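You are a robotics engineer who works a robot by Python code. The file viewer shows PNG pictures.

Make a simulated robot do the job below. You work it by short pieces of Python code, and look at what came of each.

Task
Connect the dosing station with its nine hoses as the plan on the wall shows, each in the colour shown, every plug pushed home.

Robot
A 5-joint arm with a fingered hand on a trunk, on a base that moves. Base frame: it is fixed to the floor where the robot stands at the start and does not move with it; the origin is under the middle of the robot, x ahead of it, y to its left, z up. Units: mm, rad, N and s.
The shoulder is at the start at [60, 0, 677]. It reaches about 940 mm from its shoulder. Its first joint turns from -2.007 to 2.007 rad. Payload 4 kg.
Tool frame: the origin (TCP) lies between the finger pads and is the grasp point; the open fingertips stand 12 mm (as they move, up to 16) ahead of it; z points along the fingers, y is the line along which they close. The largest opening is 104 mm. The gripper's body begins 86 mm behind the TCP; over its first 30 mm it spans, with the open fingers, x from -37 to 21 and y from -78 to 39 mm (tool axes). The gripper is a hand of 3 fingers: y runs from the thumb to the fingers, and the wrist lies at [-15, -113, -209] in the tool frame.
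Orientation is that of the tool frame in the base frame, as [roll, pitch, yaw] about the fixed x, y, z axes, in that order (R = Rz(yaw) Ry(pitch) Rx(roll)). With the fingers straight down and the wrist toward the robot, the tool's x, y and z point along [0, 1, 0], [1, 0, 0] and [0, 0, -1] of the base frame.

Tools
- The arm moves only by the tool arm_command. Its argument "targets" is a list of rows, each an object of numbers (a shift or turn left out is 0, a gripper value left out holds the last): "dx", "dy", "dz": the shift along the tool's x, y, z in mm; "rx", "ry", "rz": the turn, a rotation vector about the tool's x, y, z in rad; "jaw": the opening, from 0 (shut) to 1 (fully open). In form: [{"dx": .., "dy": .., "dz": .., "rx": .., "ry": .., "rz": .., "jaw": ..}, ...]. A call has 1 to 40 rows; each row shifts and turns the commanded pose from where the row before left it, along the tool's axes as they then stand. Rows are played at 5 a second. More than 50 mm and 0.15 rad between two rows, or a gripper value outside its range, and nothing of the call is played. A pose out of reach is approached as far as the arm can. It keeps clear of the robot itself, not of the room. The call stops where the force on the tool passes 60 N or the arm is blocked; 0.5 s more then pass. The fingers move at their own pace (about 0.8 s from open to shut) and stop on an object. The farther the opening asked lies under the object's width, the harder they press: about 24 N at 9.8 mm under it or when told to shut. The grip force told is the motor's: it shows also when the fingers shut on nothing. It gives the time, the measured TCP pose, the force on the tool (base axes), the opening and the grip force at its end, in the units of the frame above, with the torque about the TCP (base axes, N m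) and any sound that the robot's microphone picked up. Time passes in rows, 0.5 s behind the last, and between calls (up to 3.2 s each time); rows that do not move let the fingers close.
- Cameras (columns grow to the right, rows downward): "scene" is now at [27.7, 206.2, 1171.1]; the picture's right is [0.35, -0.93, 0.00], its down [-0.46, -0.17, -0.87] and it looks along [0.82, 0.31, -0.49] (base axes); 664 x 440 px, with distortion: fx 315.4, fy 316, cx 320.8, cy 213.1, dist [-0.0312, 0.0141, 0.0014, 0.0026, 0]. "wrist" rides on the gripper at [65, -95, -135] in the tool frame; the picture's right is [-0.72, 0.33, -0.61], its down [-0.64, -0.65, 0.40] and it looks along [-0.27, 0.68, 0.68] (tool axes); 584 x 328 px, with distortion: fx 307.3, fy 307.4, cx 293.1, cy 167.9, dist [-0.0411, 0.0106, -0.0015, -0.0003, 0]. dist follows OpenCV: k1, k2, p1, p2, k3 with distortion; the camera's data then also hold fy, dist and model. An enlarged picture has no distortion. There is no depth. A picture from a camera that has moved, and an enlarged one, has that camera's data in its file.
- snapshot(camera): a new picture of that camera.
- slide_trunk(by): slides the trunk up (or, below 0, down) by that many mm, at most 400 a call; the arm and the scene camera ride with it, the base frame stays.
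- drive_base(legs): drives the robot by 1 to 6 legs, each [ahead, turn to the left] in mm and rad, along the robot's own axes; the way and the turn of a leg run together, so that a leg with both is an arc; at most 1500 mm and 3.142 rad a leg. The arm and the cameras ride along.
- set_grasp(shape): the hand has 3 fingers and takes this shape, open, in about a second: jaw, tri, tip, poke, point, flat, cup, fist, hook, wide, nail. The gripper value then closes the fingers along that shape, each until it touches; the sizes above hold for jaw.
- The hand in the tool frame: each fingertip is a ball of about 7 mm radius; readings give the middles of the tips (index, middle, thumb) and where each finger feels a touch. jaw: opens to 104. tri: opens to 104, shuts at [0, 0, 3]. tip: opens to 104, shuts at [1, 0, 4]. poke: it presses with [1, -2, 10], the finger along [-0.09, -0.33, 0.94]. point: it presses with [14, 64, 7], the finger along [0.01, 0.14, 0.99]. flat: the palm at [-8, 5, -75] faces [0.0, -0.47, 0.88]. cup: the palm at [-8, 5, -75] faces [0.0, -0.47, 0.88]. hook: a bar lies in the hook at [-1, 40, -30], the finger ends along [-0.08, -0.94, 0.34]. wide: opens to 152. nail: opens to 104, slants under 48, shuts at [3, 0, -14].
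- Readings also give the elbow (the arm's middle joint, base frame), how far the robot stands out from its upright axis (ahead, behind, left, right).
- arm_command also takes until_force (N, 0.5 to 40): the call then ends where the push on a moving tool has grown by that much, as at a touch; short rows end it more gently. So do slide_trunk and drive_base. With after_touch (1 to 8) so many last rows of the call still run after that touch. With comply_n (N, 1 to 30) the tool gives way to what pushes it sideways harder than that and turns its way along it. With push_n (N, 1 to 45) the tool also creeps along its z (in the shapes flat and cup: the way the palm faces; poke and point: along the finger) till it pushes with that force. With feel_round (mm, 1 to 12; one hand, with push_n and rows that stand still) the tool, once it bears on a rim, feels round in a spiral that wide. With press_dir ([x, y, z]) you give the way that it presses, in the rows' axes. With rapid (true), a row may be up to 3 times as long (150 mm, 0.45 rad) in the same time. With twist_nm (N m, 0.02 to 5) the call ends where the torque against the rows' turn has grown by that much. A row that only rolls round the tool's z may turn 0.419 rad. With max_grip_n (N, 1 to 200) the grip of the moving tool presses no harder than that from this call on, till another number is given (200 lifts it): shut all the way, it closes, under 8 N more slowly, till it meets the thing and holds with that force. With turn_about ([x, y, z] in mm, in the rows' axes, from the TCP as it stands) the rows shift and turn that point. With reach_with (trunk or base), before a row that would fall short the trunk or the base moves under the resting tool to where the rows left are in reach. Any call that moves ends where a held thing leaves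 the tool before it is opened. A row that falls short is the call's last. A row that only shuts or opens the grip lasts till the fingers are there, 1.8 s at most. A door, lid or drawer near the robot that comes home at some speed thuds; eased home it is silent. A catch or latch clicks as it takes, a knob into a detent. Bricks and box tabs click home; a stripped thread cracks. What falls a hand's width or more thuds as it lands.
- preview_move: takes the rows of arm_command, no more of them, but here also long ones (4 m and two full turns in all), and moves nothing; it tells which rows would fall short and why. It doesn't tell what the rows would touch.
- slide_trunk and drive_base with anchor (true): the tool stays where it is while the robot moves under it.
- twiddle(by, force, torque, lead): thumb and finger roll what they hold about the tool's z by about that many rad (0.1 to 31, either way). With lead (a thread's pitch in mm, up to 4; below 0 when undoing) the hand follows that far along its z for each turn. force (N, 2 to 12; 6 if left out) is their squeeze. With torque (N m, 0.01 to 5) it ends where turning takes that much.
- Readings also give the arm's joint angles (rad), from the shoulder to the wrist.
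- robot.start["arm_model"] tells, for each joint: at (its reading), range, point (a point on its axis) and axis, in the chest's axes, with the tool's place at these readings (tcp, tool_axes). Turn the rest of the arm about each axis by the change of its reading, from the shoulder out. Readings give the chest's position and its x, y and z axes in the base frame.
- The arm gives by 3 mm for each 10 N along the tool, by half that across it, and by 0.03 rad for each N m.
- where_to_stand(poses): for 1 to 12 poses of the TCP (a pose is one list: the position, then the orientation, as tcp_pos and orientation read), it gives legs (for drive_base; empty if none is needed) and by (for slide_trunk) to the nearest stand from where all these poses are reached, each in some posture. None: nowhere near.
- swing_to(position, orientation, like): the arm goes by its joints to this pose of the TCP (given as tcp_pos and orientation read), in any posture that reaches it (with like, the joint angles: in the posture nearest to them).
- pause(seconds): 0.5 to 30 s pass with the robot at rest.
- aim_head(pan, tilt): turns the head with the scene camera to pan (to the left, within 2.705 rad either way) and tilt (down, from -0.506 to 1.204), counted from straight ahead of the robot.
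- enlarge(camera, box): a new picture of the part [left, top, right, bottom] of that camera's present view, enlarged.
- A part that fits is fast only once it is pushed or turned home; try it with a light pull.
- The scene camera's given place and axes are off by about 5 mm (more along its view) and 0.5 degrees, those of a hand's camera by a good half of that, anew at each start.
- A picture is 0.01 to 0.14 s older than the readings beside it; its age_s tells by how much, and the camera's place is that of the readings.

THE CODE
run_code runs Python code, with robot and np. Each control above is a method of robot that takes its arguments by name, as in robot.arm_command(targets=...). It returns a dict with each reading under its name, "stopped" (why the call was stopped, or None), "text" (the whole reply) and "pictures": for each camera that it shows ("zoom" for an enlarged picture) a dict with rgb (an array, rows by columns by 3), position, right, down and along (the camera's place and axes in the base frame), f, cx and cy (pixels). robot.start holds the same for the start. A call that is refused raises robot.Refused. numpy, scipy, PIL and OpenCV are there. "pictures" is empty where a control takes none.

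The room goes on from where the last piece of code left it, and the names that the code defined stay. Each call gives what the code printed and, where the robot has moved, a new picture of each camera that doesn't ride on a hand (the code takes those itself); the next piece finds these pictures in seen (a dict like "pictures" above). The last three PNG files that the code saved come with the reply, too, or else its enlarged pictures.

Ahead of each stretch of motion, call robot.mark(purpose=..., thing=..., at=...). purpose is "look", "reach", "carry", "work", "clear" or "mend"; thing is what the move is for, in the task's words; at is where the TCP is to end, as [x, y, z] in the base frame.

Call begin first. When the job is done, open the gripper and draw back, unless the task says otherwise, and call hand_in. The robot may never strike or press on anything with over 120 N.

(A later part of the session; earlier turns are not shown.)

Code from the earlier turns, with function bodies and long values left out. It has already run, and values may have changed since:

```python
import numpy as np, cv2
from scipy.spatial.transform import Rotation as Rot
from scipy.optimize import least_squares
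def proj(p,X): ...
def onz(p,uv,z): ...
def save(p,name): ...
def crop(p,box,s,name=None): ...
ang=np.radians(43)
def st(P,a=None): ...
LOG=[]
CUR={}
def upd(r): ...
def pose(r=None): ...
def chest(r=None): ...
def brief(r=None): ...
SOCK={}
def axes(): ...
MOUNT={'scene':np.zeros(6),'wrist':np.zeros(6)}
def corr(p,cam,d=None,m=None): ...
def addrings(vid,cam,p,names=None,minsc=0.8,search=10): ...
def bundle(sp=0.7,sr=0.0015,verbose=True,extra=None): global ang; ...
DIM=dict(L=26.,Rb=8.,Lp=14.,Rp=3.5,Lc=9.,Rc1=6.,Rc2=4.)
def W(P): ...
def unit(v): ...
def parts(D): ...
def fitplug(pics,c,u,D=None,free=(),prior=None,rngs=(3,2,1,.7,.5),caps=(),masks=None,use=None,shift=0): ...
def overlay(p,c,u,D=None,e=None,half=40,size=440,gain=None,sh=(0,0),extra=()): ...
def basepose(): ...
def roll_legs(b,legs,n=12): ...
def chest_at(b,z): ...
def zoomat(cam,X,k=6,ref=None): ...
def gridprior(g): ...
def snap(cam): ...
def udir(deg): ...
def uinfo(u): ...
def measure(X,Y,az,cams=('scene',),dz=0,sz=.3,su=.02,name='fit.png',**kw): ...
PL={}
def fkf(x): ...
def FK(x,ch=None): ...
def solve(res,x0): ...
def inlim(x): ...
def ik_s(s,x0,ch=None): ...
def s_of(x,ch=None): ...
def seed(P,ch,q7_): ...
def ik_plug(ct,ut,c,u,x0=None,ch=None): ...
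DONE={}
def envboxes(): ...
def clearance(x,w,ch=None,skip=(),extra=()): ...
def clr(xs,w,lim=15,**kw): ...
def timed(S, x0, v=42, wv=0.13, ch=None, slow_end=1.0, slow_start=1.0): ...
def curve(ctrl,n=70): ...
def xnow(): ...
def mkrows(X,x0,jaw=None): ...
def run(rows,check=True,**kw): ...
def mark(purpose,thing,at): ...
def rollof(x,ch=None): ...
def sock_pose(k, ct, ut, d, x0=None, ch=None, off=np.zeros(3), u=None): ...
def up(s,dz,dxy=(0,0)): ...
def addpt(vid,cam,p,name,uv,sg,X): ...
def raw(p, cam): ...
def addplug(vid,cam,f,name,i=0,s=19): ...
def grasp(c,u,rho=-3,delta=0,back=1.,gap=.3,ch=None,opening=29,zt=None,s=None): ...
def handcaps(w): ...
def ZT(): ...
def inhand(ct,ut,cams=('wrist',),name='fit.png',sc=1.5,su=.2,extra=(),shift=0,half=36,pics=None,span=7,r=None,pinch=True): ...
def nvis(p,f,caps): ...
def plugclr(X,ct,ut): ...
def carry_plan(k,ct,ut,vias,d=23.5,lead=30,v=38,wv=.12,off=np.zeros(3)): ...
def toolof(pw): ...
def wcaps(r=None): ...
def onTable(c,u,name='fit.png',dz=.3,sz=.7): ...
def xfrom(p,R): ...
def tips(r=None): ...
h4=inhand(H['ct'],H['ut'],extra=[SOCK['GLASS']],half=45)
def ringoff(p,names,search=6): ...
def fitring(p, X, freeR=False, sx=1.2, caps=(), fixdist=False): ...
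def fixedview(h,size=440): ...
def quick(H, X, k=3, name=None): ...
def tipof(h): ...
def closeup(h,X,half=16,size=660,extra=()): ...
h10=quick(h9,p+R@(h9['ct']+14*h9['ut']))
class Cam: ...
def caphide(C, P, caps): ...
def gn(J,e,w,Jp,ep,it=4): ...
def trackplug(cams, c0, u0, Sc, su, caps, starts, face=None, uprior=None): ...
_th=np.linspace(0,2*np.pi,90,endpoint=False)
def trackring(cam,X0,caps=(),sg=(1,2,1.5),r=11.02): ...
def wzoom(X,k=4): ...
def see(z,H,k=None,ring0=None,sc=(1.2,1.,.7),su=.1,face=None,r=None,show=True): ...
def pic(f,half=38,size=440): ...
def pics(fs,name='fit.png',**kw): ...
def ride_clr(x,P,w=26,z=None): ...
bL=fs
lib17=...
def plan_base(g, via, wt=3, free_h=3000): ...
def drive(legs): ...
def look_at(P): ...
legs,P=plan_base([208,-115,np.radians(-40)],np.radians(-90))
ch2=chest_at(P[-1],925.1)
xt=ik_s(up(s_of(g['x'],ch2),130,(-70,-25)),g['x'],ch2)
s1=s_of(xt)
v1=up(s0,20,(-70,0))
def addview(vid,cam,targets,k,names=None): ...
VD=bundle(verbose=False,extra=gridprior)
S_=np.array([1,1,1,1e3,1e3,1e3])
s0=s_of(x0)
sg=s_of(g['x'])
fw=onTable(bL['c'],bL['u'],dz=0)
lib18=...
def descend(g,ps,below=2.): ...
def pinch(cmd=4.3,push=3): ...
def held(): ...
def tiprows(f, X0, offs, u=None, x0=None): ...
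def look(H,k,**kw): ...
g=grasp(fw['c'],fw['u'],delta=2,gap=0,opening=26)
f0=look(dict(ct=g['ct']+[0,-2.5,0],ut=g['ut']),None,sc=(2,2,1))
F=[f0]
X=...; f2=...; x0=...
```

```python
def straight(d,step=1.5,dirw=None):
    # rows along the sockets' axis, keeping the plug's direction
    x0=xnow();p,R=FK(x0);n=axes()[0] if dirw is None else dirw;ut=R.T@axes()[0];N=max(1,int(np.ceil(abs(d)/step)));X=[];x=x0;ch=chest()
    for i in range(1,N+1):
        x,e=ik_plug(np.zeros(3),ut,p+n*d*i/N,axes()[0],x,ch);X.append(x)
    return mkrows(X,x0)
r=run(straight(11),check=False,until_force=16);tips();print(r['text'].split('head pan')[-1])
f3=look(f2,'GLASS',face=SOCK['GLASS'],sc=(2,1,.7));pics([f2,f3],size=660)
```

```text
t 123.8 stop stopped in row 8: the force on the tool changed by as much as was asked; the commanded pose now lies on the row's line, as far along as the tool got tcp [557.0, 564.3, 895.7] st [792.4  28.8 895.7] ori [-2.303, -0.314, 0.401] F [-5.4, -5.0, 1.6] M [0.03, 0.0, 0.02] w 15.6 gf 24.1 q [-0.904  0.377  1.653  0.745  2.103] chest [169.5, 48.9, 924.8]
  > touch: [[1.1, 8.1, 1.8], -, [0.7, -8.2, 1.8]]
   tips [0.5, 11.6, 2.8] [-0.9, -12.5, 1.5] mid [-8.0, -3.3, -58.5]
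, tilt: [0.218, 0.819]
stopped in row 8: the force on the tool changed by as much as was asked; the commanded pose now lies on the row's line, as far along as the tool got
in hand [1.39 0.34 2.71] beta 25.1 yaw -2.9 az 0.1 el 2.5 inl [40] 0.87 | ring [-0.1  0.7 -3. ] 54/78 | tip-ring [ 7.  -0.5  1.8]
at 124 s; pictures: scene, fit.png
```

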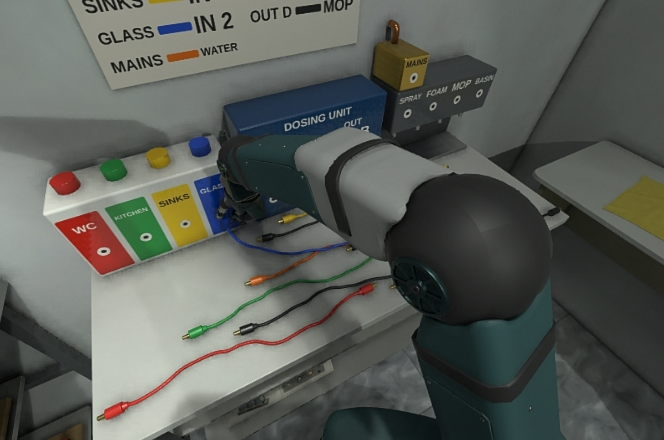

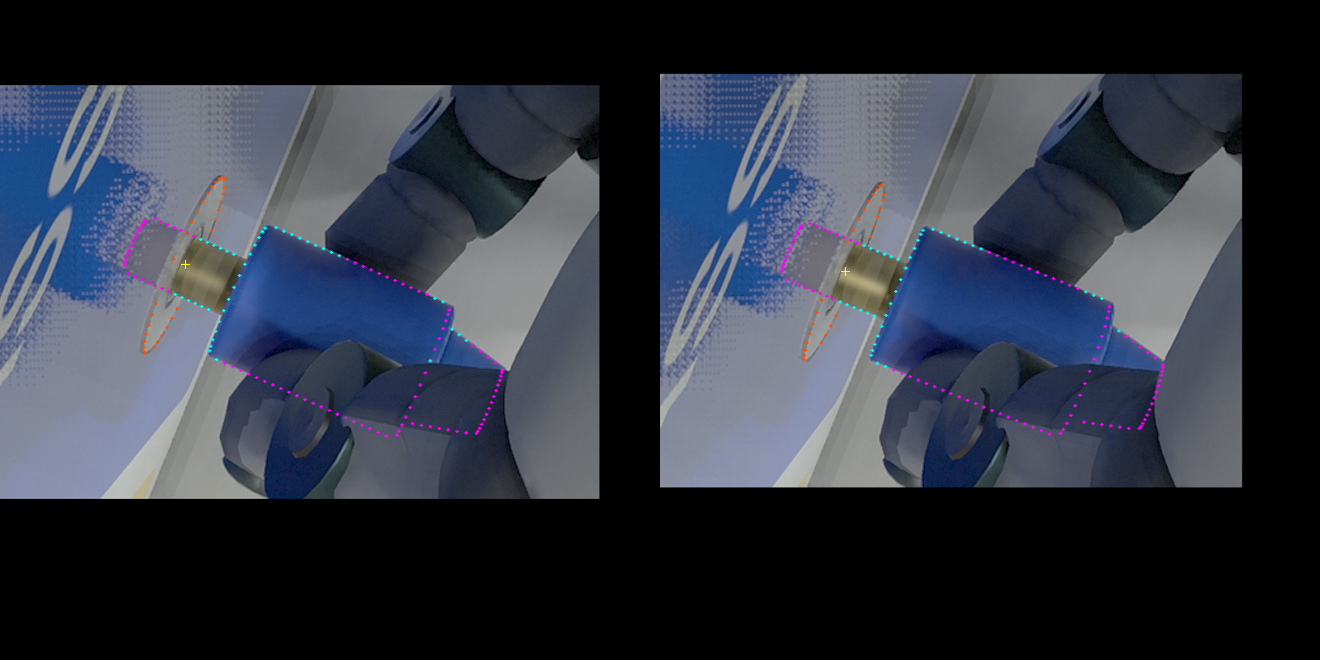

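```python
print(LOG[-2]['text']);print(LOG[-1]['text'])
zs=corr(zoomat('scene',f3['c'],6),'scene');save(overlay(zs,f3['c'],f3['u'],half=45,size=660,extra=[SOCK['GLASS']]),'a.png')
z=wzoom(f3['ring']['X'],6);save(cv2.resize((255*(z['rgb']/255.)**.5).astype(np.uint8),None,fx=2,fy=2,interpolation=cv2.INTER_CUBIC),'b.png')
```

```text
t: 121.3
tcp_pos: [554.8, 563.4, 897.0]
orientation: [-2.297, -0.319, 0.4]
force: [2.2, 1.3, 1.3]
wrist_torque: [0.03, -0.02, 0.04]
width: 15.2
gripper_force: 24.7
shape: tip
fingertips: [[0.5, 11.6, 2.8], [-8.0, -3.3, -58.5], [2.0, -12.9, 1.3]]
touch: [[1.2, 8.9, 2.9], -, [2.1, -8.5, 3.0]]
joint angles: [-0.908, 0.363, 0.0, 1.672, 0.0, 0.731, 2.107]
elbow: [318.2, 181.9, 1229.5]
joints allow a turn about the tool's z of: [0.0, 0.0]
trunk travel left (down, up): [-439.0, 551.0]
robot x, y, heading: [169.4, 48.4, 0.058]
stands out: [457.0, 286.0, 513.0, 326.0]
chest position: [170.1, 49.5, 924.8]
chest axes: [[0.9983, 0.0585, -0.0002], [-0.0585, 0.9983, -0.0003], [0.0002, 0.0003, 1.0]]
head pan, tilt: [0.218, 0.819]
stopped in row 6: the force on the tool changed by as much as was asked; the commanded pose now lies on the row's line, as far along as the tool got
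t: 123.8
tcp_pos: [557.0, 564.3, 895.7]
orientation: [-2.303, -0.314, 0.401]
force: [-5.4, -5.0, 1.6]
wrist_torque: [0.03, 0.0, 0.02]
width: 15.6
gripper_force: 24.1
shape: tip
fingertips: [[0.5, 11.6, 2.8], [-8.0, -3.3, -58.5], [-0.9, -12.5, 1.5]]
touch: [[1.1, 8.1, 1.8], -, [0.7, -8.2, 1.8]]
joint angles: [-0.904, 0.377, 0.0, 1.653, 0.0, 0.745, 2.103]
elbow: [321.4, 183.6, 1228.3]
joints allow a turn about the tool's z of: [0.0, 0.0]
trunk travel left (down, up): [-439.0, 551.0]
robot x, y, heading: [169.4, 48.4, 0.058]
stands out: [459.0, 286.0, 513.0, 326.0]
chest position: [169.5, 48.9, 924.8]
chest axes: [[0.9983, 0.0587, 0.0007], [-0.0587, 0.9983, 0.0004], [-0.0007, -0.0004, 1.0]]
head pan, tilt: [0.218, 0.819]
stopped in row 8: the force on the tool changed by as much as was asked; the commanded pose now lies on the row's line, as far along as the tool got
at 124 s; pictures: a.png, b.png
```

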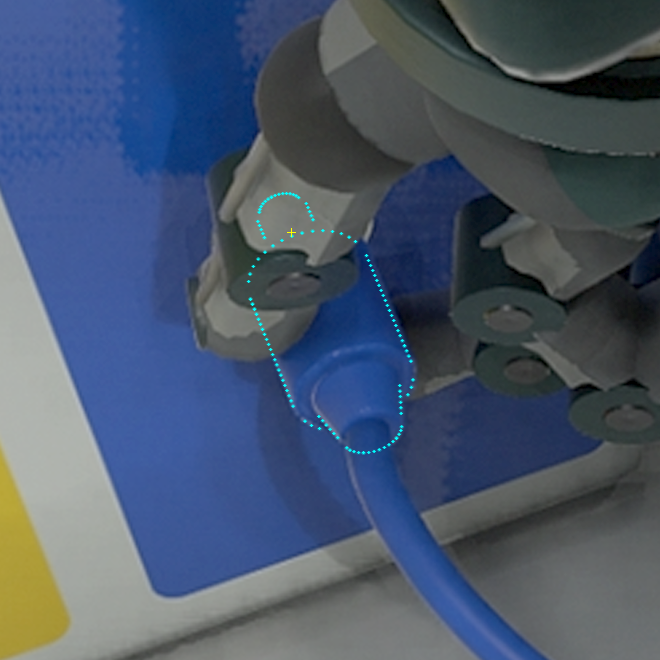

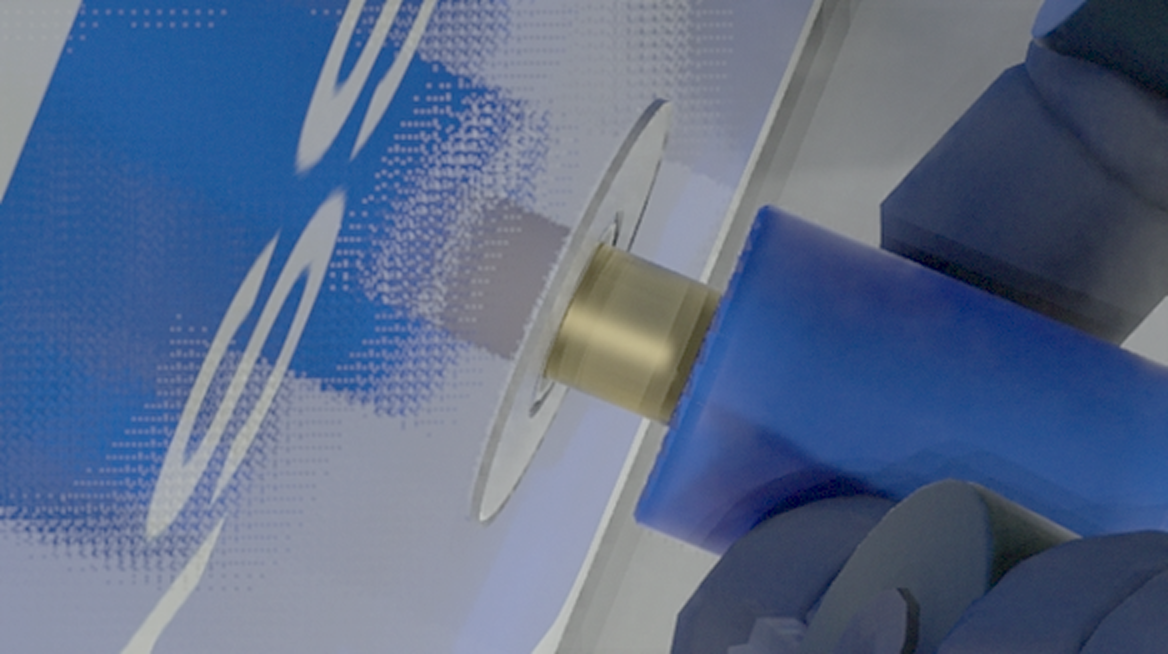

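```python
def press(N,nrows=5,**kw):
    p,R=pose();dn=[float(v) for v in R.T@axes()[0]]
    r=run([dict() for i in range(nrows)],check=False,push_n=N,press_dir=dn,**kw);tips();print('   ',r['text'].split('head pan')[-1].split('\n')[1:]);return r
r=press(22)
f4=look(f3,'GLASS',face=SOCK['GLASS'],sc=(2,1,.7));pics([f3,f4],size=660)
```

```text
t 125.1 stop None tcp [560.4, 568.1, 897.0] st [797.5  29.2 897. ] ori [-2.301, -0.319, 0.402] F [-12.6, -13.3, 0.8] M [-0.02, 0.05, 0.0] w 15.6 gf 24.4 q [-0.902  0.387  1.639  0.744  2.1  ] chest [168.6, 48.7, 924.2]
  > mean force: [-9.6, -10.0, 1.82]
  > touch: [[-0.1, 8.8, 2.0], -, [-0.1, -7.6, 1.7]]
   tips [1.5, 12.6, 3.1] [-1.5, -11.7, 2.1] mid [-8.0, -3.3, -58.5]
    []
in hand [0.24 0.58 1.97] beta 26.4 yaw -3.0 az 1.2 el 1.9 inl [37] 0.88 | ring [-0.8  0.9 -2.8] 53/72 | tip-ring [ 9.5 -0.6  2.8]
at 125 s; pictures: scene, fit.png
```

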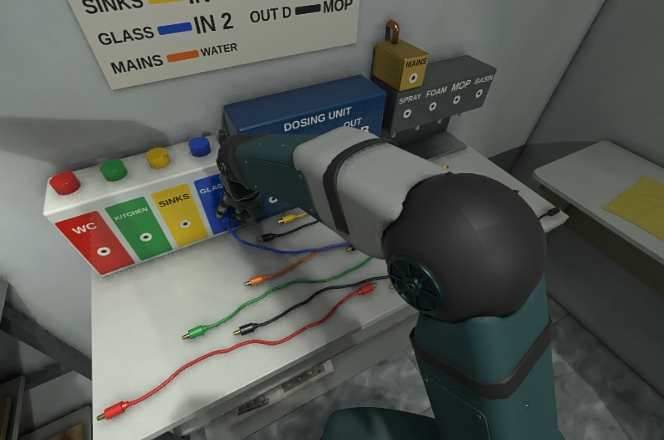

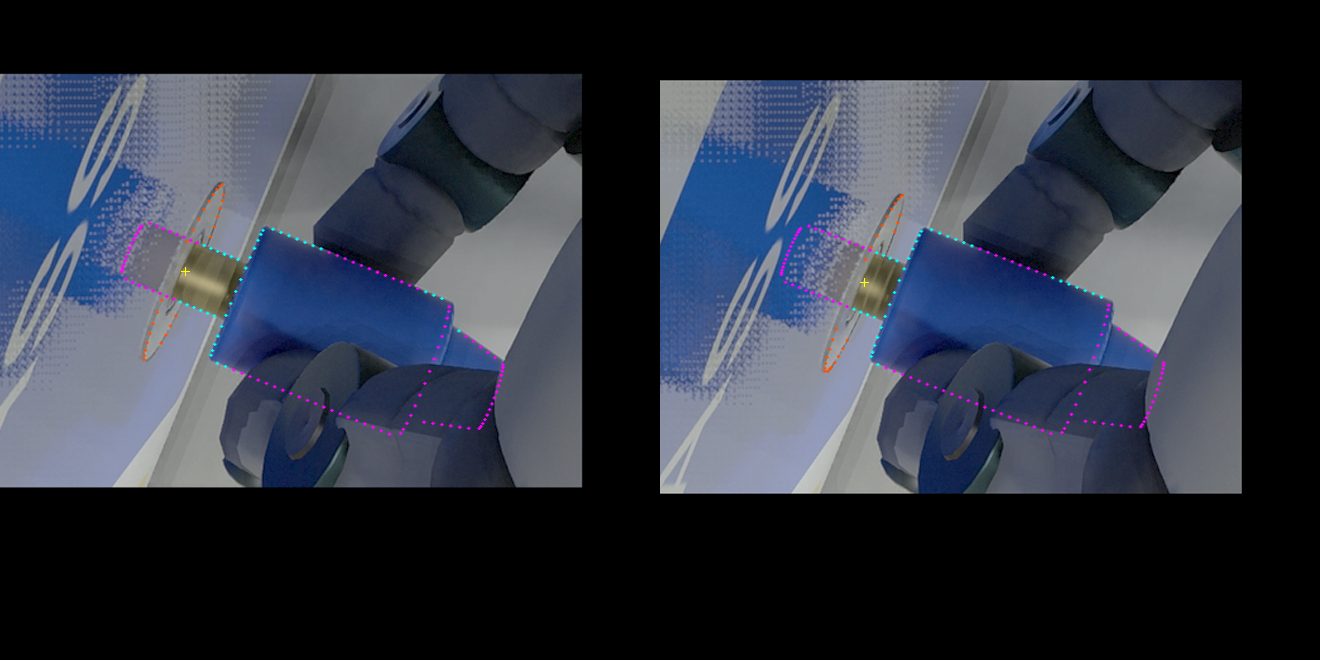

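```python
r=press(26,8)
f5=look(f4,'GLASS',face=SOCK['GLASS'],sc=(2,1,.7));pics([f4,f5],size=660);print(r['text'])
```

```text
t 127.0 stop None tcp [565.9, 572.3, 896.2] st [804.3  28.5 896.2] ori [-2.308, -0.314, 0.405] F [-12.9, -16.0, 4.1] M [-0.04, 0.1, -0.03] w 15.7 gf 24.2 q [-0.901  0.414  1.595  0.77   2.096] chest [168.4, 48.2, 924.2]
  > mean force: [-10.87, -13.24, 2.9]
  > touch: [[0.4, 9.4, 3.1], -, [-5.0, -6.8, 0.5]]
  > heard: snap
   tips [1.5, 12.6, 3.1] [-4.2, -10.6, 1.9] mid [-8.0, -3.3, -58.5]
    ['heard: snap']
in hand [0.01 0.63 1.84] beta 26.8 yaw -3.6 az 1.8 el 1.6 inl [9] 0.69 | ring [-0.1 -0.4 -0.1] 7/7 | tip-ring [18.2 -0.1  1.2]
t: 127.0
tcp_pos: [565.9, 572.3, 896.2]
orientation: [-2.308, -0.314, 0.405]
force: [-12.9, -16.0, 4.1]
mean force: [-10.87, -13.24, 2.9]
wrist_torque: [-0.04, 0.1, -0.03]
width: 15.7
gripper_force: 24.2
shape: tip
fingertips: [[1.5, 12.6, 3.1], [-8.0, -3.3, -58.5], [-4.2, -10.6, 1.9]]
touch: [[0.4, 9.4, 3.1], -, [-5.0, -6.8, 0.5]]
joint angles: [-0.901, 0.414, 0.0, 1.595, 0.0, 0.77, 2.096]
elbow: [327.8, 192.7, 1219.7]
joints allow a turn about the tool's z of: [0.0, 0.0]
trunk travel left (down, up): [-439.0, 551.0]
robot x, y, heading: [169.3, 48.4, 0.058]
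stands out: [469.0, 286.0, 518.0, 326.0]
chest position: [168.4, 48.2, 924.2]
chest axes: [[0.9983, 0.0586, 0.0015], [-0.0586, 0.9983, 0.0016], [-0.0015, -0.0017, 1.0]]
head pan, tilt: [0.218, 0.819]
heard: snap
at 127 s; pictures: scene, fit.png
```

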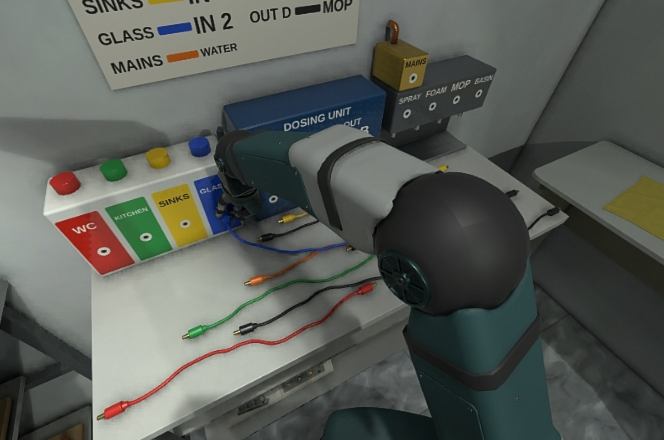

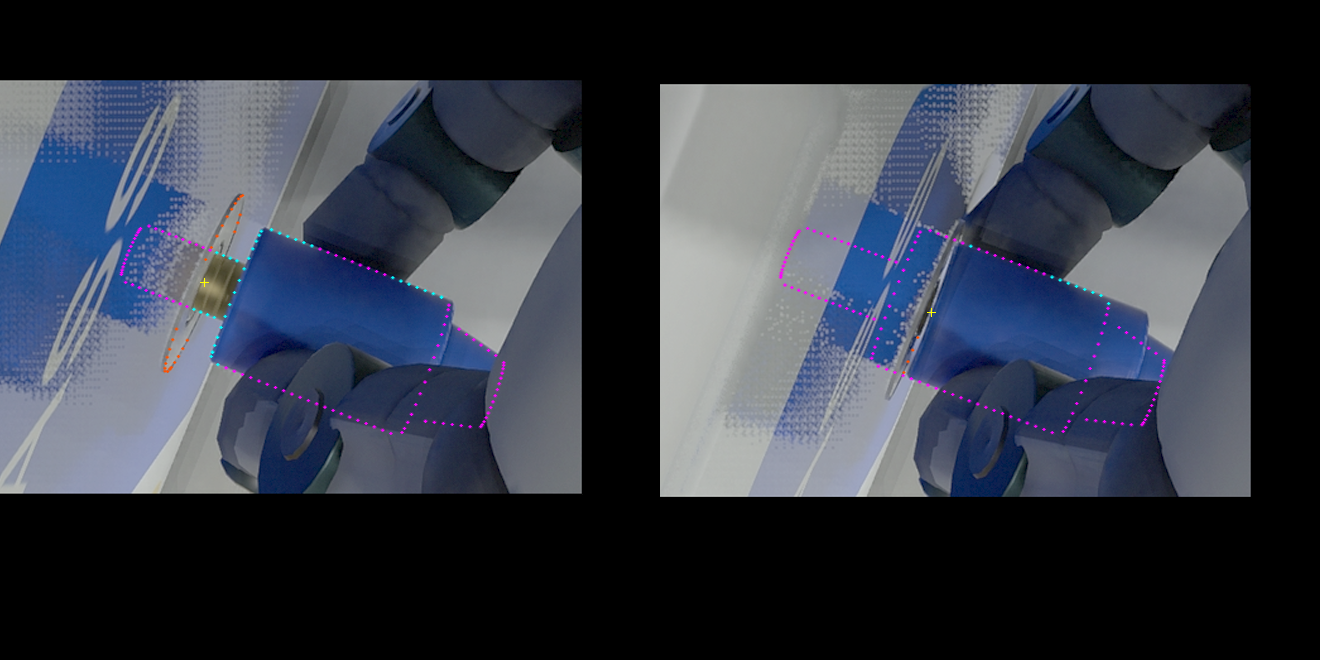

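```python
def tug(N=5,nrows=6):
    p,R=pose();dn=[float(v) for v in -R.T@axes()[0]]
    r=run([dict() for i in range(nrows)],check=False,push_n=N,press_dir=dn);tips();print('    pull',round(float(np.array(r['force'])@axes()[0]),1));return r
r=tug()
z=wzoom(SOCK['GLASS']-10*axes()[0],5);save(cv2.resize((255*(z['rgb']/255.)**.5).astype(np.uint8),None,fx=2,fy=2,interpolation=cv2.INTER_CUBIC),'b.png')
```

```text
t 128.3 stop None tcp [562.5, 571.5, 897.8] st [801.3  30.2 897.8] ori [-2.296, -0.324, 0.398] F [6.8, 4.0, 3.0] M [0.01, -0.01, -0.05] w 15.7 gf 24.3 q [-0.902  0.387  1.635  0.74   2.1  ] chest [170.9, 49.5, 925.8]
  > mean force: [1.08, -1.02, 2.68]
  > touch: [[1.5, 9.6, 2.4], -, [-2.1, -6.5, 1.9]]
   tips [1.5, 12.6, 3.1] [-1.7, -12.0, 2.1] mid [-8.0, -3.3, -58.5]
    pull 7.7
at 128 s; pictures: scene, b.png
```

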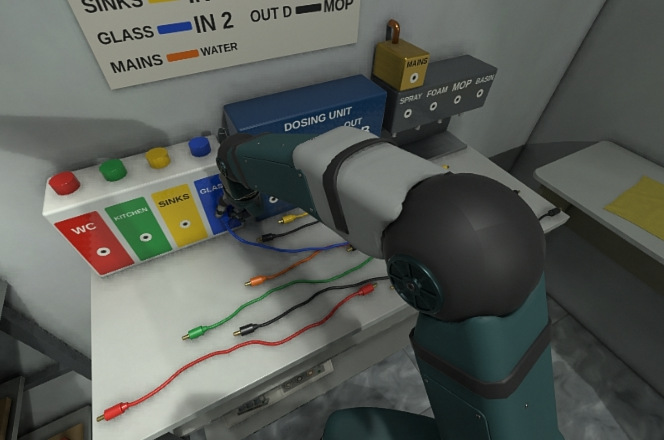

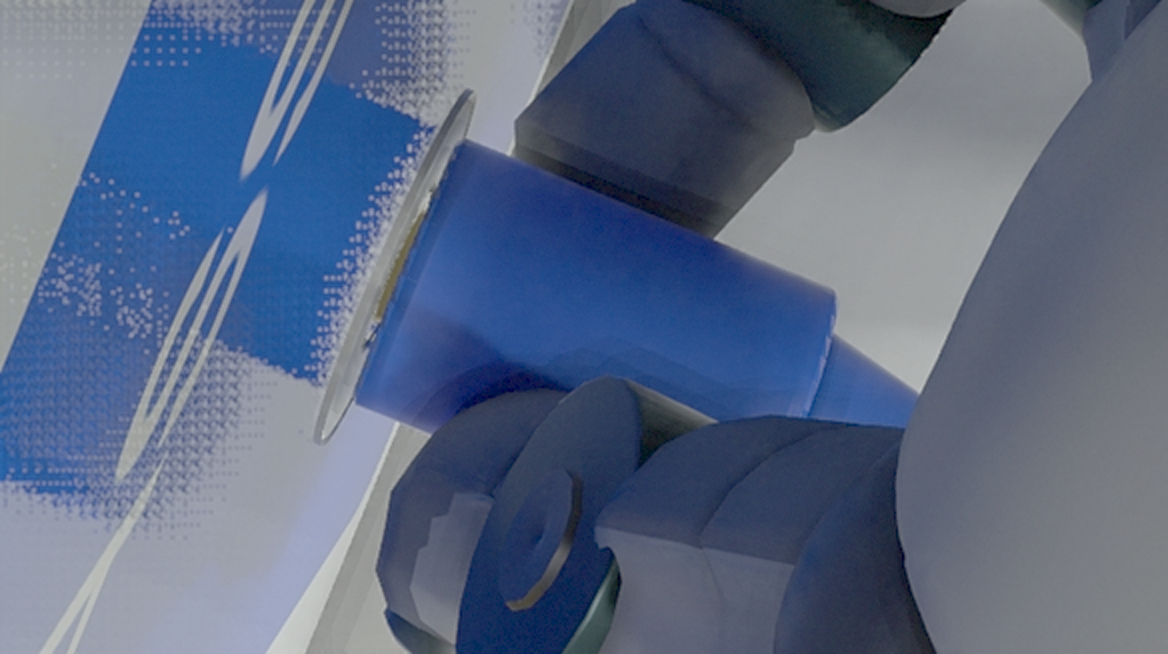

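```python
lib19='''
def leave(w=27):
    # opens; gives the start and the first control point of the way out
    x0=xnow();s0=s_of(x0);p,R=FK(x0);n=axes()[0];d=-R[:,2];d=unit(d-(d@n)*n)
    return x0,s0,s0+np.r_[38*d-14*n,0,0]
def travel(x0,ctrl,w=26,v=45,wv=.14,openrows=0,go=True,lim=15):
    X=timed(curve(ctrl,90),x0,v=v,wv=wv);c=clr(X,w,lim);print('rows',len(X),'lim',all(inlim(x) for x in X),c)
    rows=[dict(jaw=w/104) for i in range(openrows)]+mkrows(X,x0,w)
    if go:
        assert all(inlim(x) for x in X)
        return run(rows)
    return X
'''
exec(lib19)
c=onz(PL['yR']['pics'][0],proj(PL['yR']['pics'][0],PL['yR']['c']),829.7);print(st(c))
yR=dict(c=c,u=PL['yR']['u'])
g=grasp(yR['c'],yR['u'],delta=-7,gap=0,opening=26,back=2.5);print(g);sg=s_of(g['x'])
x0,s0,s1=leave()
s2=up(s1,70,(-70,-20));s2[3:]=s0[3:]+.15*(sg-s0)[3:]
s3=up(sg,170,(-70,60));s3[3:]=s0[3:]+.9*(sg-s0)[3:]
mark('clear','blue plug in GLASS',s1[:3])
run([dict(jaw=26/104)],check=False)
DONE['GLASS']='blue'
mark('reach','yellow hose, right plug',sg[:3])
travel(x0,[s0,s1,s2,s3,up(sg,60),up(sg,14)])
crop(snap('wrist'),[0,0,584,328],2,'a.png')
fw=onTable(yR['c'],yR['u'],dz=0)
```

```text
[ 760.635 -578.442  829.7  ]
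{'x': array([-0.028,  0.706,  1.35 ,  0.306, -0.702]), 's': np.float64(-1.0), 'ut': array([-0.873, -0.   ,  0.488]), 'ct': array([-1.551,  0.   ,  5.373]), 'beta': np.float64(29.2), 'h': [0.6, 1.1], 'ok': True}
t 130.5 stop None tcp [563.3, 571.4, 896.4] st [801.8  29.6 896.4] ori [-2.296, -0.324, 0.398] F [-0.4, 0.3, 1.0] M [0.02, -0.01, 0.01] w 26.0 gf 0.0 q [-0.902  0.391  1.63   0.744  2.1  ] chest [170.4, 49.3, 925.8]
  > mean force: [1.36, 0.18, 0.06]
rows 22 lim True {'bottles': (3.3, 'ttip', 0), 'plug GLASS': (3.5, 'ttip', 0), 'disp': (13.3, 'palm', 19), 'table': (14.1, 'ttip', 21)}
t 135.3 stop None tcp [945.9, 100.7, 844.2] st [ 757.5 -575.3  844.2] ori [-3.138, 0.468, 2.195] F [0.3, -1.0, 0.2] M [0.0, 0.0, -0.02] w 26.0 gf 0.1 q [-0.023  0.693  1.337  0.339 -0.702] chest [170.4, 49.2, 925.8]
plug by wrist [ 760.8 -576.6  830.5] az -91.9 el -0.8 [77] of 78 shift [0.1 1.8 0.8] pose noise [-0.5 -1.4  1. ]
at 135 s; pictures: scene, a.png, fit.png
```

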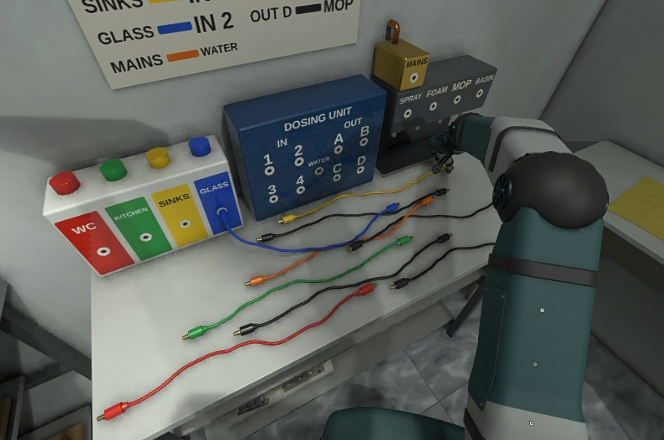

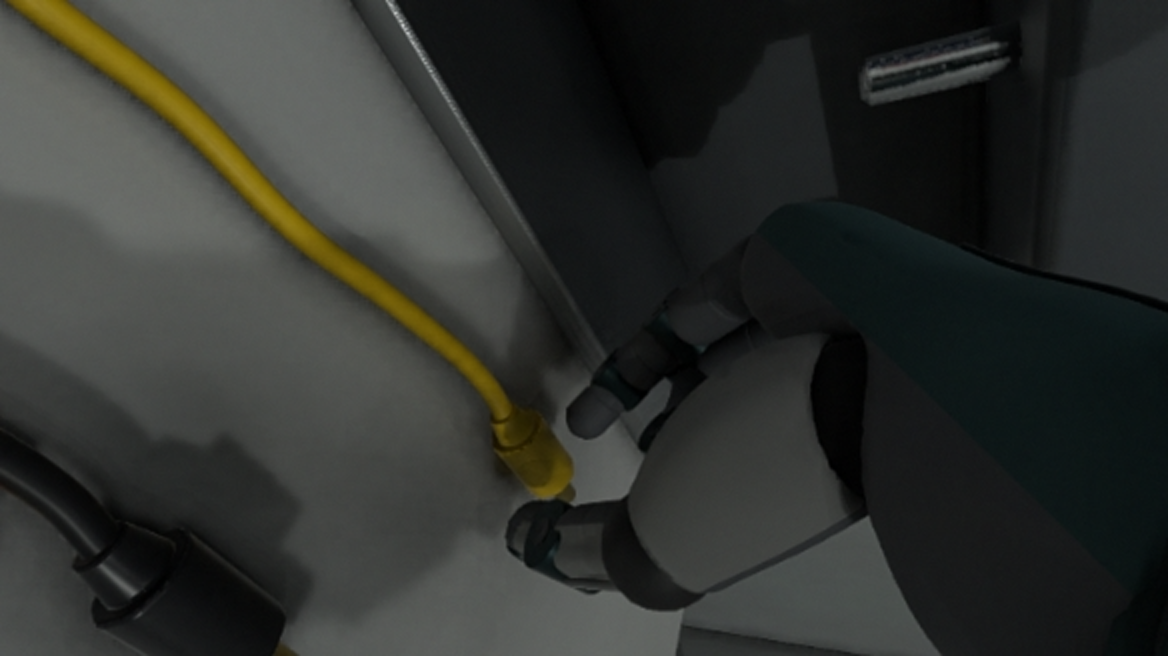

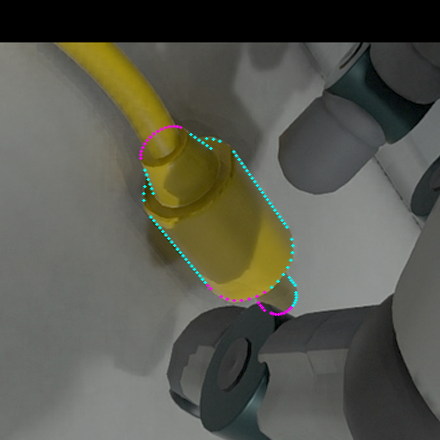

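```python
g=grasp(fw['c'],fw['u'],delta=-5,gap=0,opening=26,back=2.5);print(g)
descend(g,fw['pose']);pinch()
p,R=pose();z=wzoom(p+R@g['ct'],4)
f0=see(z,dict(ct=g['ct']+[0,-.5,-1],ut=g['ut']),None,sc=(2,2,1));pics([f0],size=660)
def udir3(az,el): return W([np.cos(np.radians(az))*np.cos(np.radians(el)),np.sin(np.radians(az))*np.cos(np.radians(el)),np.sin(np.radians(el))])
def via(H,P,az,el,x0=None,ch=None):
    x,e=ik_plug(H['ct'],H['ut'],W(P),udir3(az,el),xnow() if x0 is None else x0,ch);assert e<.1 and inlim(x),(P,x,e);return s_of(x,ch)
for a in[([740,-570,900],-82,5),([690,-520,1010],-78,18),([650,-400,1160],-68,25),([650,-240,1260],-50,25),([760,120,1240],-10,25)]: s=via(f0,*a);print(s,ik_s(s,xnow()))
```

```text
{'x': array([-0.03 ,  0.704,  1.357,  0.299, -0.709]), 's': np.float64(-1.0), 'ut': array([-0.882, -0.   ,  0.471]), 'ct': array([-1.916,  0.   ,  4.654]), 'beta': np.float64(28.1), 'h': [-0.1, 0.3], 'ok': True}
t 136.8 stop None tcp [947.0, 107.3, 832.8] st [ 762.9 -571.3  832.8] ori [3.14, 0.478, 2.212] F [0.0, 1.1, 1.0] M [0.01, 0.07, -0.05] w 26.2 gf 0.1 q [-0.033  0.705  1.358  0.295 -0.712] chest [170.4, 49.2, 925.8]
  > touch: [-, -, [2.6, -24.1, 11.5]]
   at touch [ 1.6  1.5 -1. ]
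t 138.1 stop None tcp [947.1, 107.3, 833.1] st [ 762.9 -571.4  833.1] ori [3.137, 0.48, 2.21] F [0.5, 0.1, 4.9] M [0.01, -0.05, 0.02] w 8.8 gf 11.1 q [-0.033  0.705  1.358  0.291 -0.71 ] chest [169.4, 51.4, 926.0]
  > mean force: [0.42, 0.5, 2.27]
  > touch: [[1.3, 9.2, 6.0], -, [1.6, -8.7, 4.3]]
   tips [-0.7, 10.7, 5.5] [-0.5, -14.9, 2.9] mid [-8.4, -3.0, -51.7]
in hand [-2.76 -2.02  4.02] beta 28.2 yaw 4.0 az -92.7 el -0.6 inl [36] 1.00
[927.735  97.313 901.5     2.404  -0.962] [-0.031  0.591  1.339  0.474 -0.962]
[ 856.367   99.297 1010.725    2.171   -1.069] [-0.05   0.201  1.71   0.261 -1.069]
[ 744.12   158.714 1160.191    2.067   -1.147] [-0.19  -0.18   1.771  0.476 -1.147]
[ 633.301  273.978 1260.167    2.073   -1.156] [-0.495 -0.296  1.579  0.79  -1.156]
[ 465.626  608.044 1240.061    2.099   -1.195] [-1.154  0.117  1.206  0.776 -1.195]
at 138 s; pictures: scene, fit.png
```

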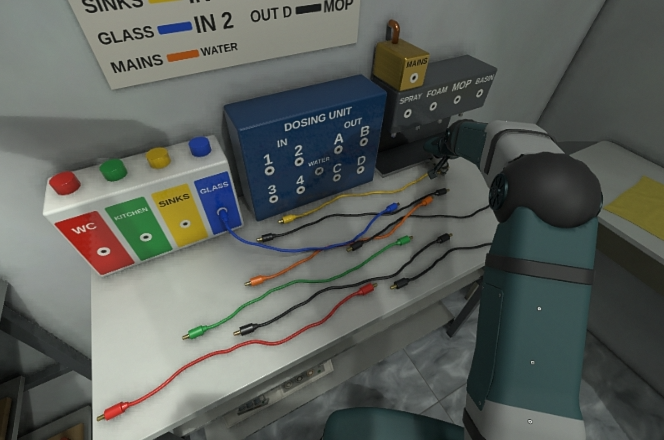

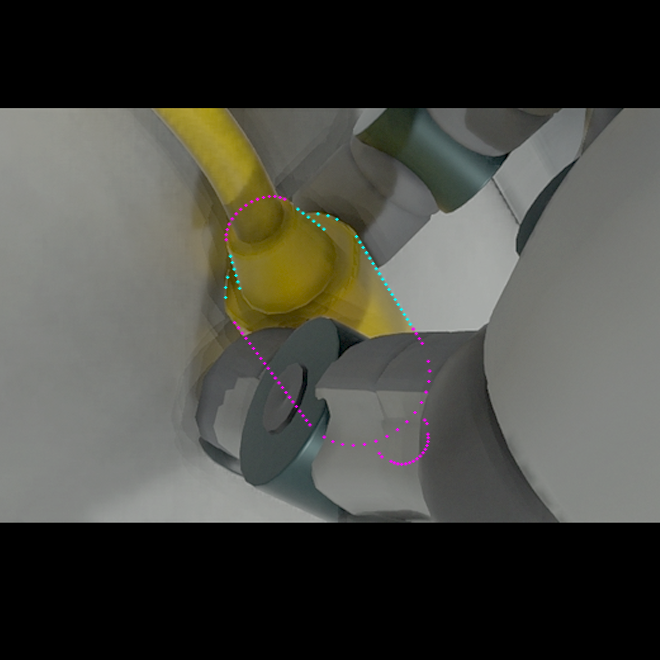

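```python
z6=wzoom(f0['c']-8*f0['u'],6);pc=corr(z6,'wrist')
im=cv2.resize((255*(z6['rgb']/255.)**.5).astype(np.uint8),None,fx=2,fy=2,interpolation=cv2.INTER_CUBIC);im2=im.copy()
c,u=f0['c'],f0['u'];e1=unit(np.cross(u,[0,0,1]));e2=np.cross(u,e1);D=np.cos(_th)[:,None]*e1+np.sin(_th)[:,None]*e2
for s,r_ in[(-11.55,7.95),(-11.8,6),(-19.8,4),(-19.8,3)]:
    for q in proj(pc,c+s*u+r_*D)[::2]: cv2.circle(im2,tuple(int(v) for v in q*2+1),1,(0,255,255),-1)
save(np.hstack([im[:,250:900],im2[:,250:900]]),'a.png')
```

```text
at 138 s; pictures: a.png
```

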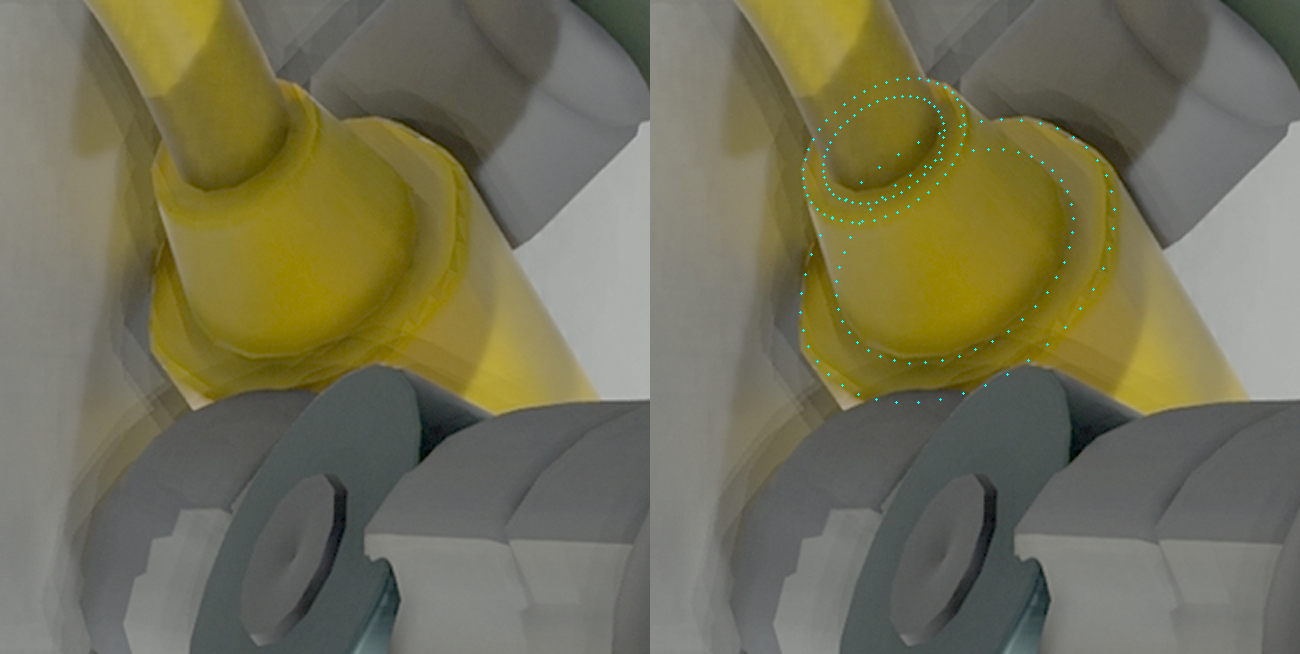

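```python
lib20='''
def contour(C,c,u,D):
    v=C-c;vs=v@u;e1=v-vs*u;d=np.linalg.norm(e1);e1=e1/d;e2=np.cross(u,e1)
    S=[];Rr=[];TH=[];K=[];I=[];SG=[]
    def add(s,r,th,side,i,sg): n=len(th);S.append(np.broadcast_to(s,n));Rr.append(np.broadcast_to(r,n));TH.append(th);K.append(np.full(n,side));I.append(np.full(n,i));SG.append(np.full(n,sg))
    for i,(nm,s0,s1,r0,r1) in enumerate(parts(D)):
        n=[22,14,9][i];mg=[1.2,1.2,.7][i];s=s0+mg+np.linspace(0,1,n)*(s1-s0-2*mg);k=(r1-r0)/(s1-s0);r=r0+k*(s-s0)
        th=np.arccos(np.clip((r+k*(vs-s))/d,-1,1))
        for sg in(1,-1): add(s,r,sg*th,1,i,k)
    h=D['L']/2;th=np.linspace(-1.25,1.25,15);th2=np.linspace(-1.5,1.5,25)
    add(h-.25,D['Rb']-.25,th+(np.pi if vs>h else 0),0,3,1)
    add(-h+.25,D['Rb']-.25,th2+(np.pi if vs<-h else 0),0,4,-1)
    add(h+D['Lp']-.5,D['Rp']-.5,th+(np.pi if vs>h else 0),0,5,1)
    t3=np.array([1.,1.12,1.24,1.36,1.48]);add(-h-D['Lc']+.15,D['Rc2']-.1,np.r_[t3,-t3]+(np.pi if vs<-h else 0),0,7,-1)
    add(-h,D['Rc1'],np.linspace(-1.3,1.3,15),0,8 if vs<-.35*d else 6,1)
    S,Rr,TH,K,I,SG=map(np.concatenate,(S,Rr,TH,K,I,SG));rad=np.cos(TH)[:,None]*e1+np.sin(TH)[:,None]*e2;tan=-np.sin(TH)[:,None]*e1+np.cos(TH)[:,None]*e2
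    side=(K==1)[:,None]
    return c+S[:,None]*u+Rr[:,None]*rad,np.where(side,u+SG[:,None]*rad,tan),np.where(side,rad,SG[:,None]*u),I
def selfvis(C,c,u,D,P,I):
    V=C-P;V/=np.linalg.norm(V,axis=1)[:,None]
    t=np.linspace(.5,36,48);Q=P[:,None]+t[None,:,None]*V[:,None]-c
    s=Q@u;r=np.sqrt(np.maximum((Q*Q).sum(2)-s*s,0));hid=np.zeros(len(P),bool);own=np.array([0,1,2,0,0,1,2,2,2])[I]
    for i,(nm,s0,s1,r0,r1) in enumerate(parts(D)):
        hid|=((s>s0-.4)&(s<s1+.4)&(r<r0+(r1-r0)*(s-s0)/(s1-s0)+.5)).any(1)&(own!=i)&(I!=8)
    hid|=((s<-D['L']/2-D['Lc'])&(s>-D['L']/2-D['Lc']-15)&(r<3.8)).any(1)&(I!=7)
    return ~hid
'''
exec(lib20)
ims=[]
tests=[(fw['pics'][0],fw['c'],fw['u'],wcaps(LOG[-3],*fw['pose']))]+[(PL[k]['pics'][0],PL[k]['c'],PL[k]['u'],()) for k in('bL','gL','yR','gR','k3L','k1R','rL')]
for p_,c_,u_,cp in tests:
    f=fitplug([p_],c_,u_,free=('Lc','Rc1','Rc2'),caps=cp,prior=lambda c,u:[(c[2]-c_[2])/.5,(u[2]+.04)/.03],rngs=(1.5,1,.7,.5))
    print([round(f['D'][k],2) for k in('Lc','Rc1','Rc2')],f['inl'],uinfo(f['u']));ims.append(overlay(p_,f['c'],f['u'],f['D'],f['E'][0],half=28,size=330))
save(np.vstack([np.hstack(ims[:4]),np.hstack(ims[4:])]),'a.png')
```

```text
[np.float64(8.2), np.float64(5.82), np.float64(3.96)] [108] az -92.2 el -0.5
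[np.float64(8.38), np.float64(5.61), np.float64(4.1)] [134] az 89.3 el -2.3
[np.float64(8.9), np.float64(6.08), np.float64(3.92)] [136] az 88.6 el -2.0
[np.float64(8.84), np.float64(5.56), np.float64(4.01)] [141] az -90.4 el -2.3
[np.float64(8.47), np.float64(5.99), np.float64(4.08)] [134] az -89.6 el -2.6
[np.float64(8.66), np.float64(6.07), np.float64(4.17)] [132] az 83.2 el -2.7
[np.float64(8.71), np.float64(5.96), np.float64(4.1)] [139] az -94.7 el -2.1
[np.float64(9.58), np.float64(6.13), np.float64(4.01)] [127] az 89.0 el -1.9
at 138 s; pictures: a.png
```

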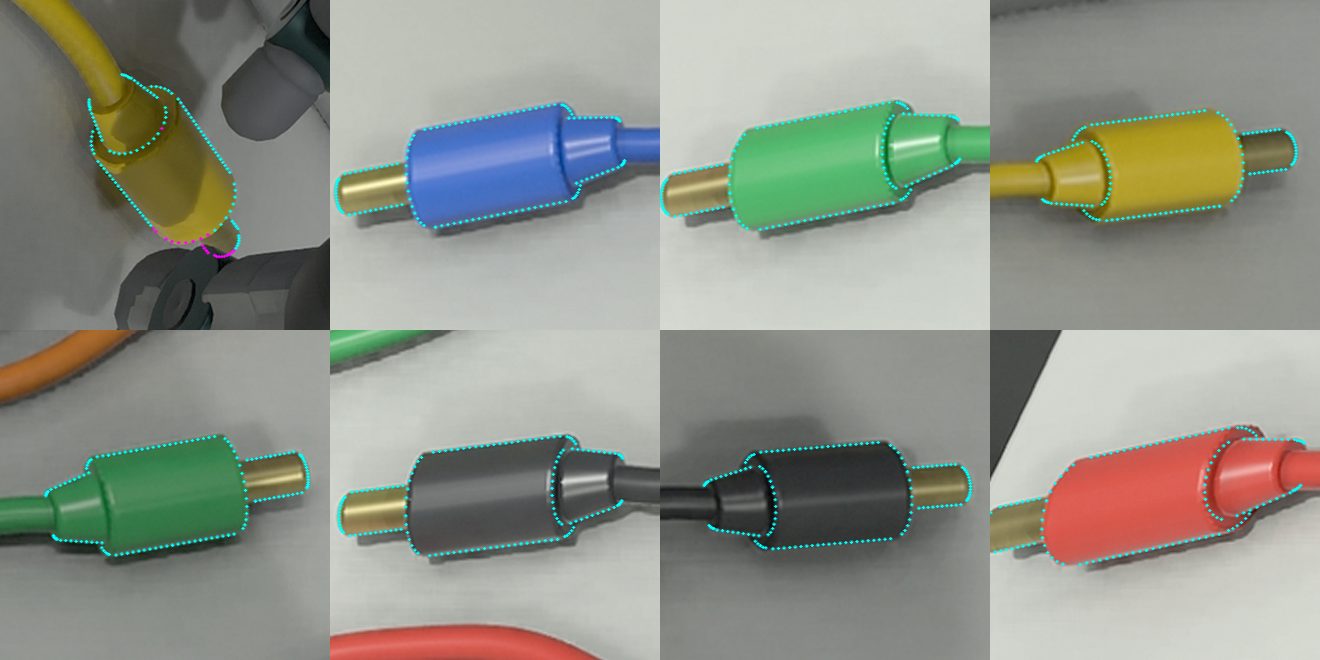

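```python
DIM.update(Lc=8.25,Rc1=5.8,Rc2=3.96)
def look(H,k,**kw):
    p,R=pose();return see(wzoom(p+R@(H['ct']+(13 if H['ut'][0]>0 else 0)*H['ut']),kw.pop('zk',4)),H,k,**kw)
run([dict(jaw=.8/104)],check=False);tips()
f0=look(f0,None,sc=(2,2,1));F=[f0]
x0=xnow();s0=s_of(x0)
V=[via(f0,*a) for a in[([745,-570,890],-84,3),([690,-530,1000],-79,16),([660,-400,1160],-68,25),([675,-230,1260],-50,25)]]
X=timed(curve([s0]+V,80),x0,v=40,wv=.12);print(len(X),clr(X,14,25),all(inlim(x) for x in X))
rows=mkrows(X,x0);assert 'every row' in robot.preview_move(targets=rows)['text']
mark('carry','yellow hose',V[-1][:3])
run(rows,check=False);tips()
f1=look(f0,None,su=.15);F.append(f1);pics(F)
```

```text
t 138.7 stop None tcp [947.2, 107.4, 833.1] st [ 763.1 -571.4  833.1] ori [3.137, 0.48, 2.21] F [0.3, 0.9, 2.8] M [0.06, -0.06, 0.01] w 7.7 gf 24.4 q [-0.033  0.705  1.358  0.291 -0.71 ] chest [169.4, 51.4, 926.0]
  > mean force: [0.65, -0.44, 3.57]
  > touch: [[0.6, 7.7, 5.4], -, [1.1, -9.4, 3.7]]
   tips [0.6, 11.3, 5.0] [0.2, -14.3, 2.4] mid [-8.6, -3.1, -57.2]
in hand [-2.74 -1.72  3.95] beta 27.1 yaw 2.3 az -94.4 el 0.5 inl [65] 0.97
19 {'table': (4.3, 'ttip', 0), 'tray': (20.3, 'mid', 0), 'disp': (18.1, 'palm', 2)} True
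t 142.9 stop None tcp [645.5, 298.2, 1257.3] st [ 674.3 -225.6 1257.3] ori [-3.102, 0.908, 3.006] F [-0.1, -0.3, 0.3] M [0.03, -0.02, 0.02] w 8.1 gf 10.6 q [-0.527 -0.215  1.499  0.815 -1.154] chest [169.7, 51.5, 926.0]
  > touch: [[0.3, 7.2, 3.9], -, [2.2, -8.6, 3.0]]
   tips [0.6, 11.3, 5.0] [2.0, -12.8, 2.7] mid [-7.9, -2.0, -59.2]
in hand [-2.32 -1.91  4.07] beta 22.5 yaw -2.2 az -54.8 el 29.8 inl [60] 0.94
at 144 s; pictures: scene, fit.png
```

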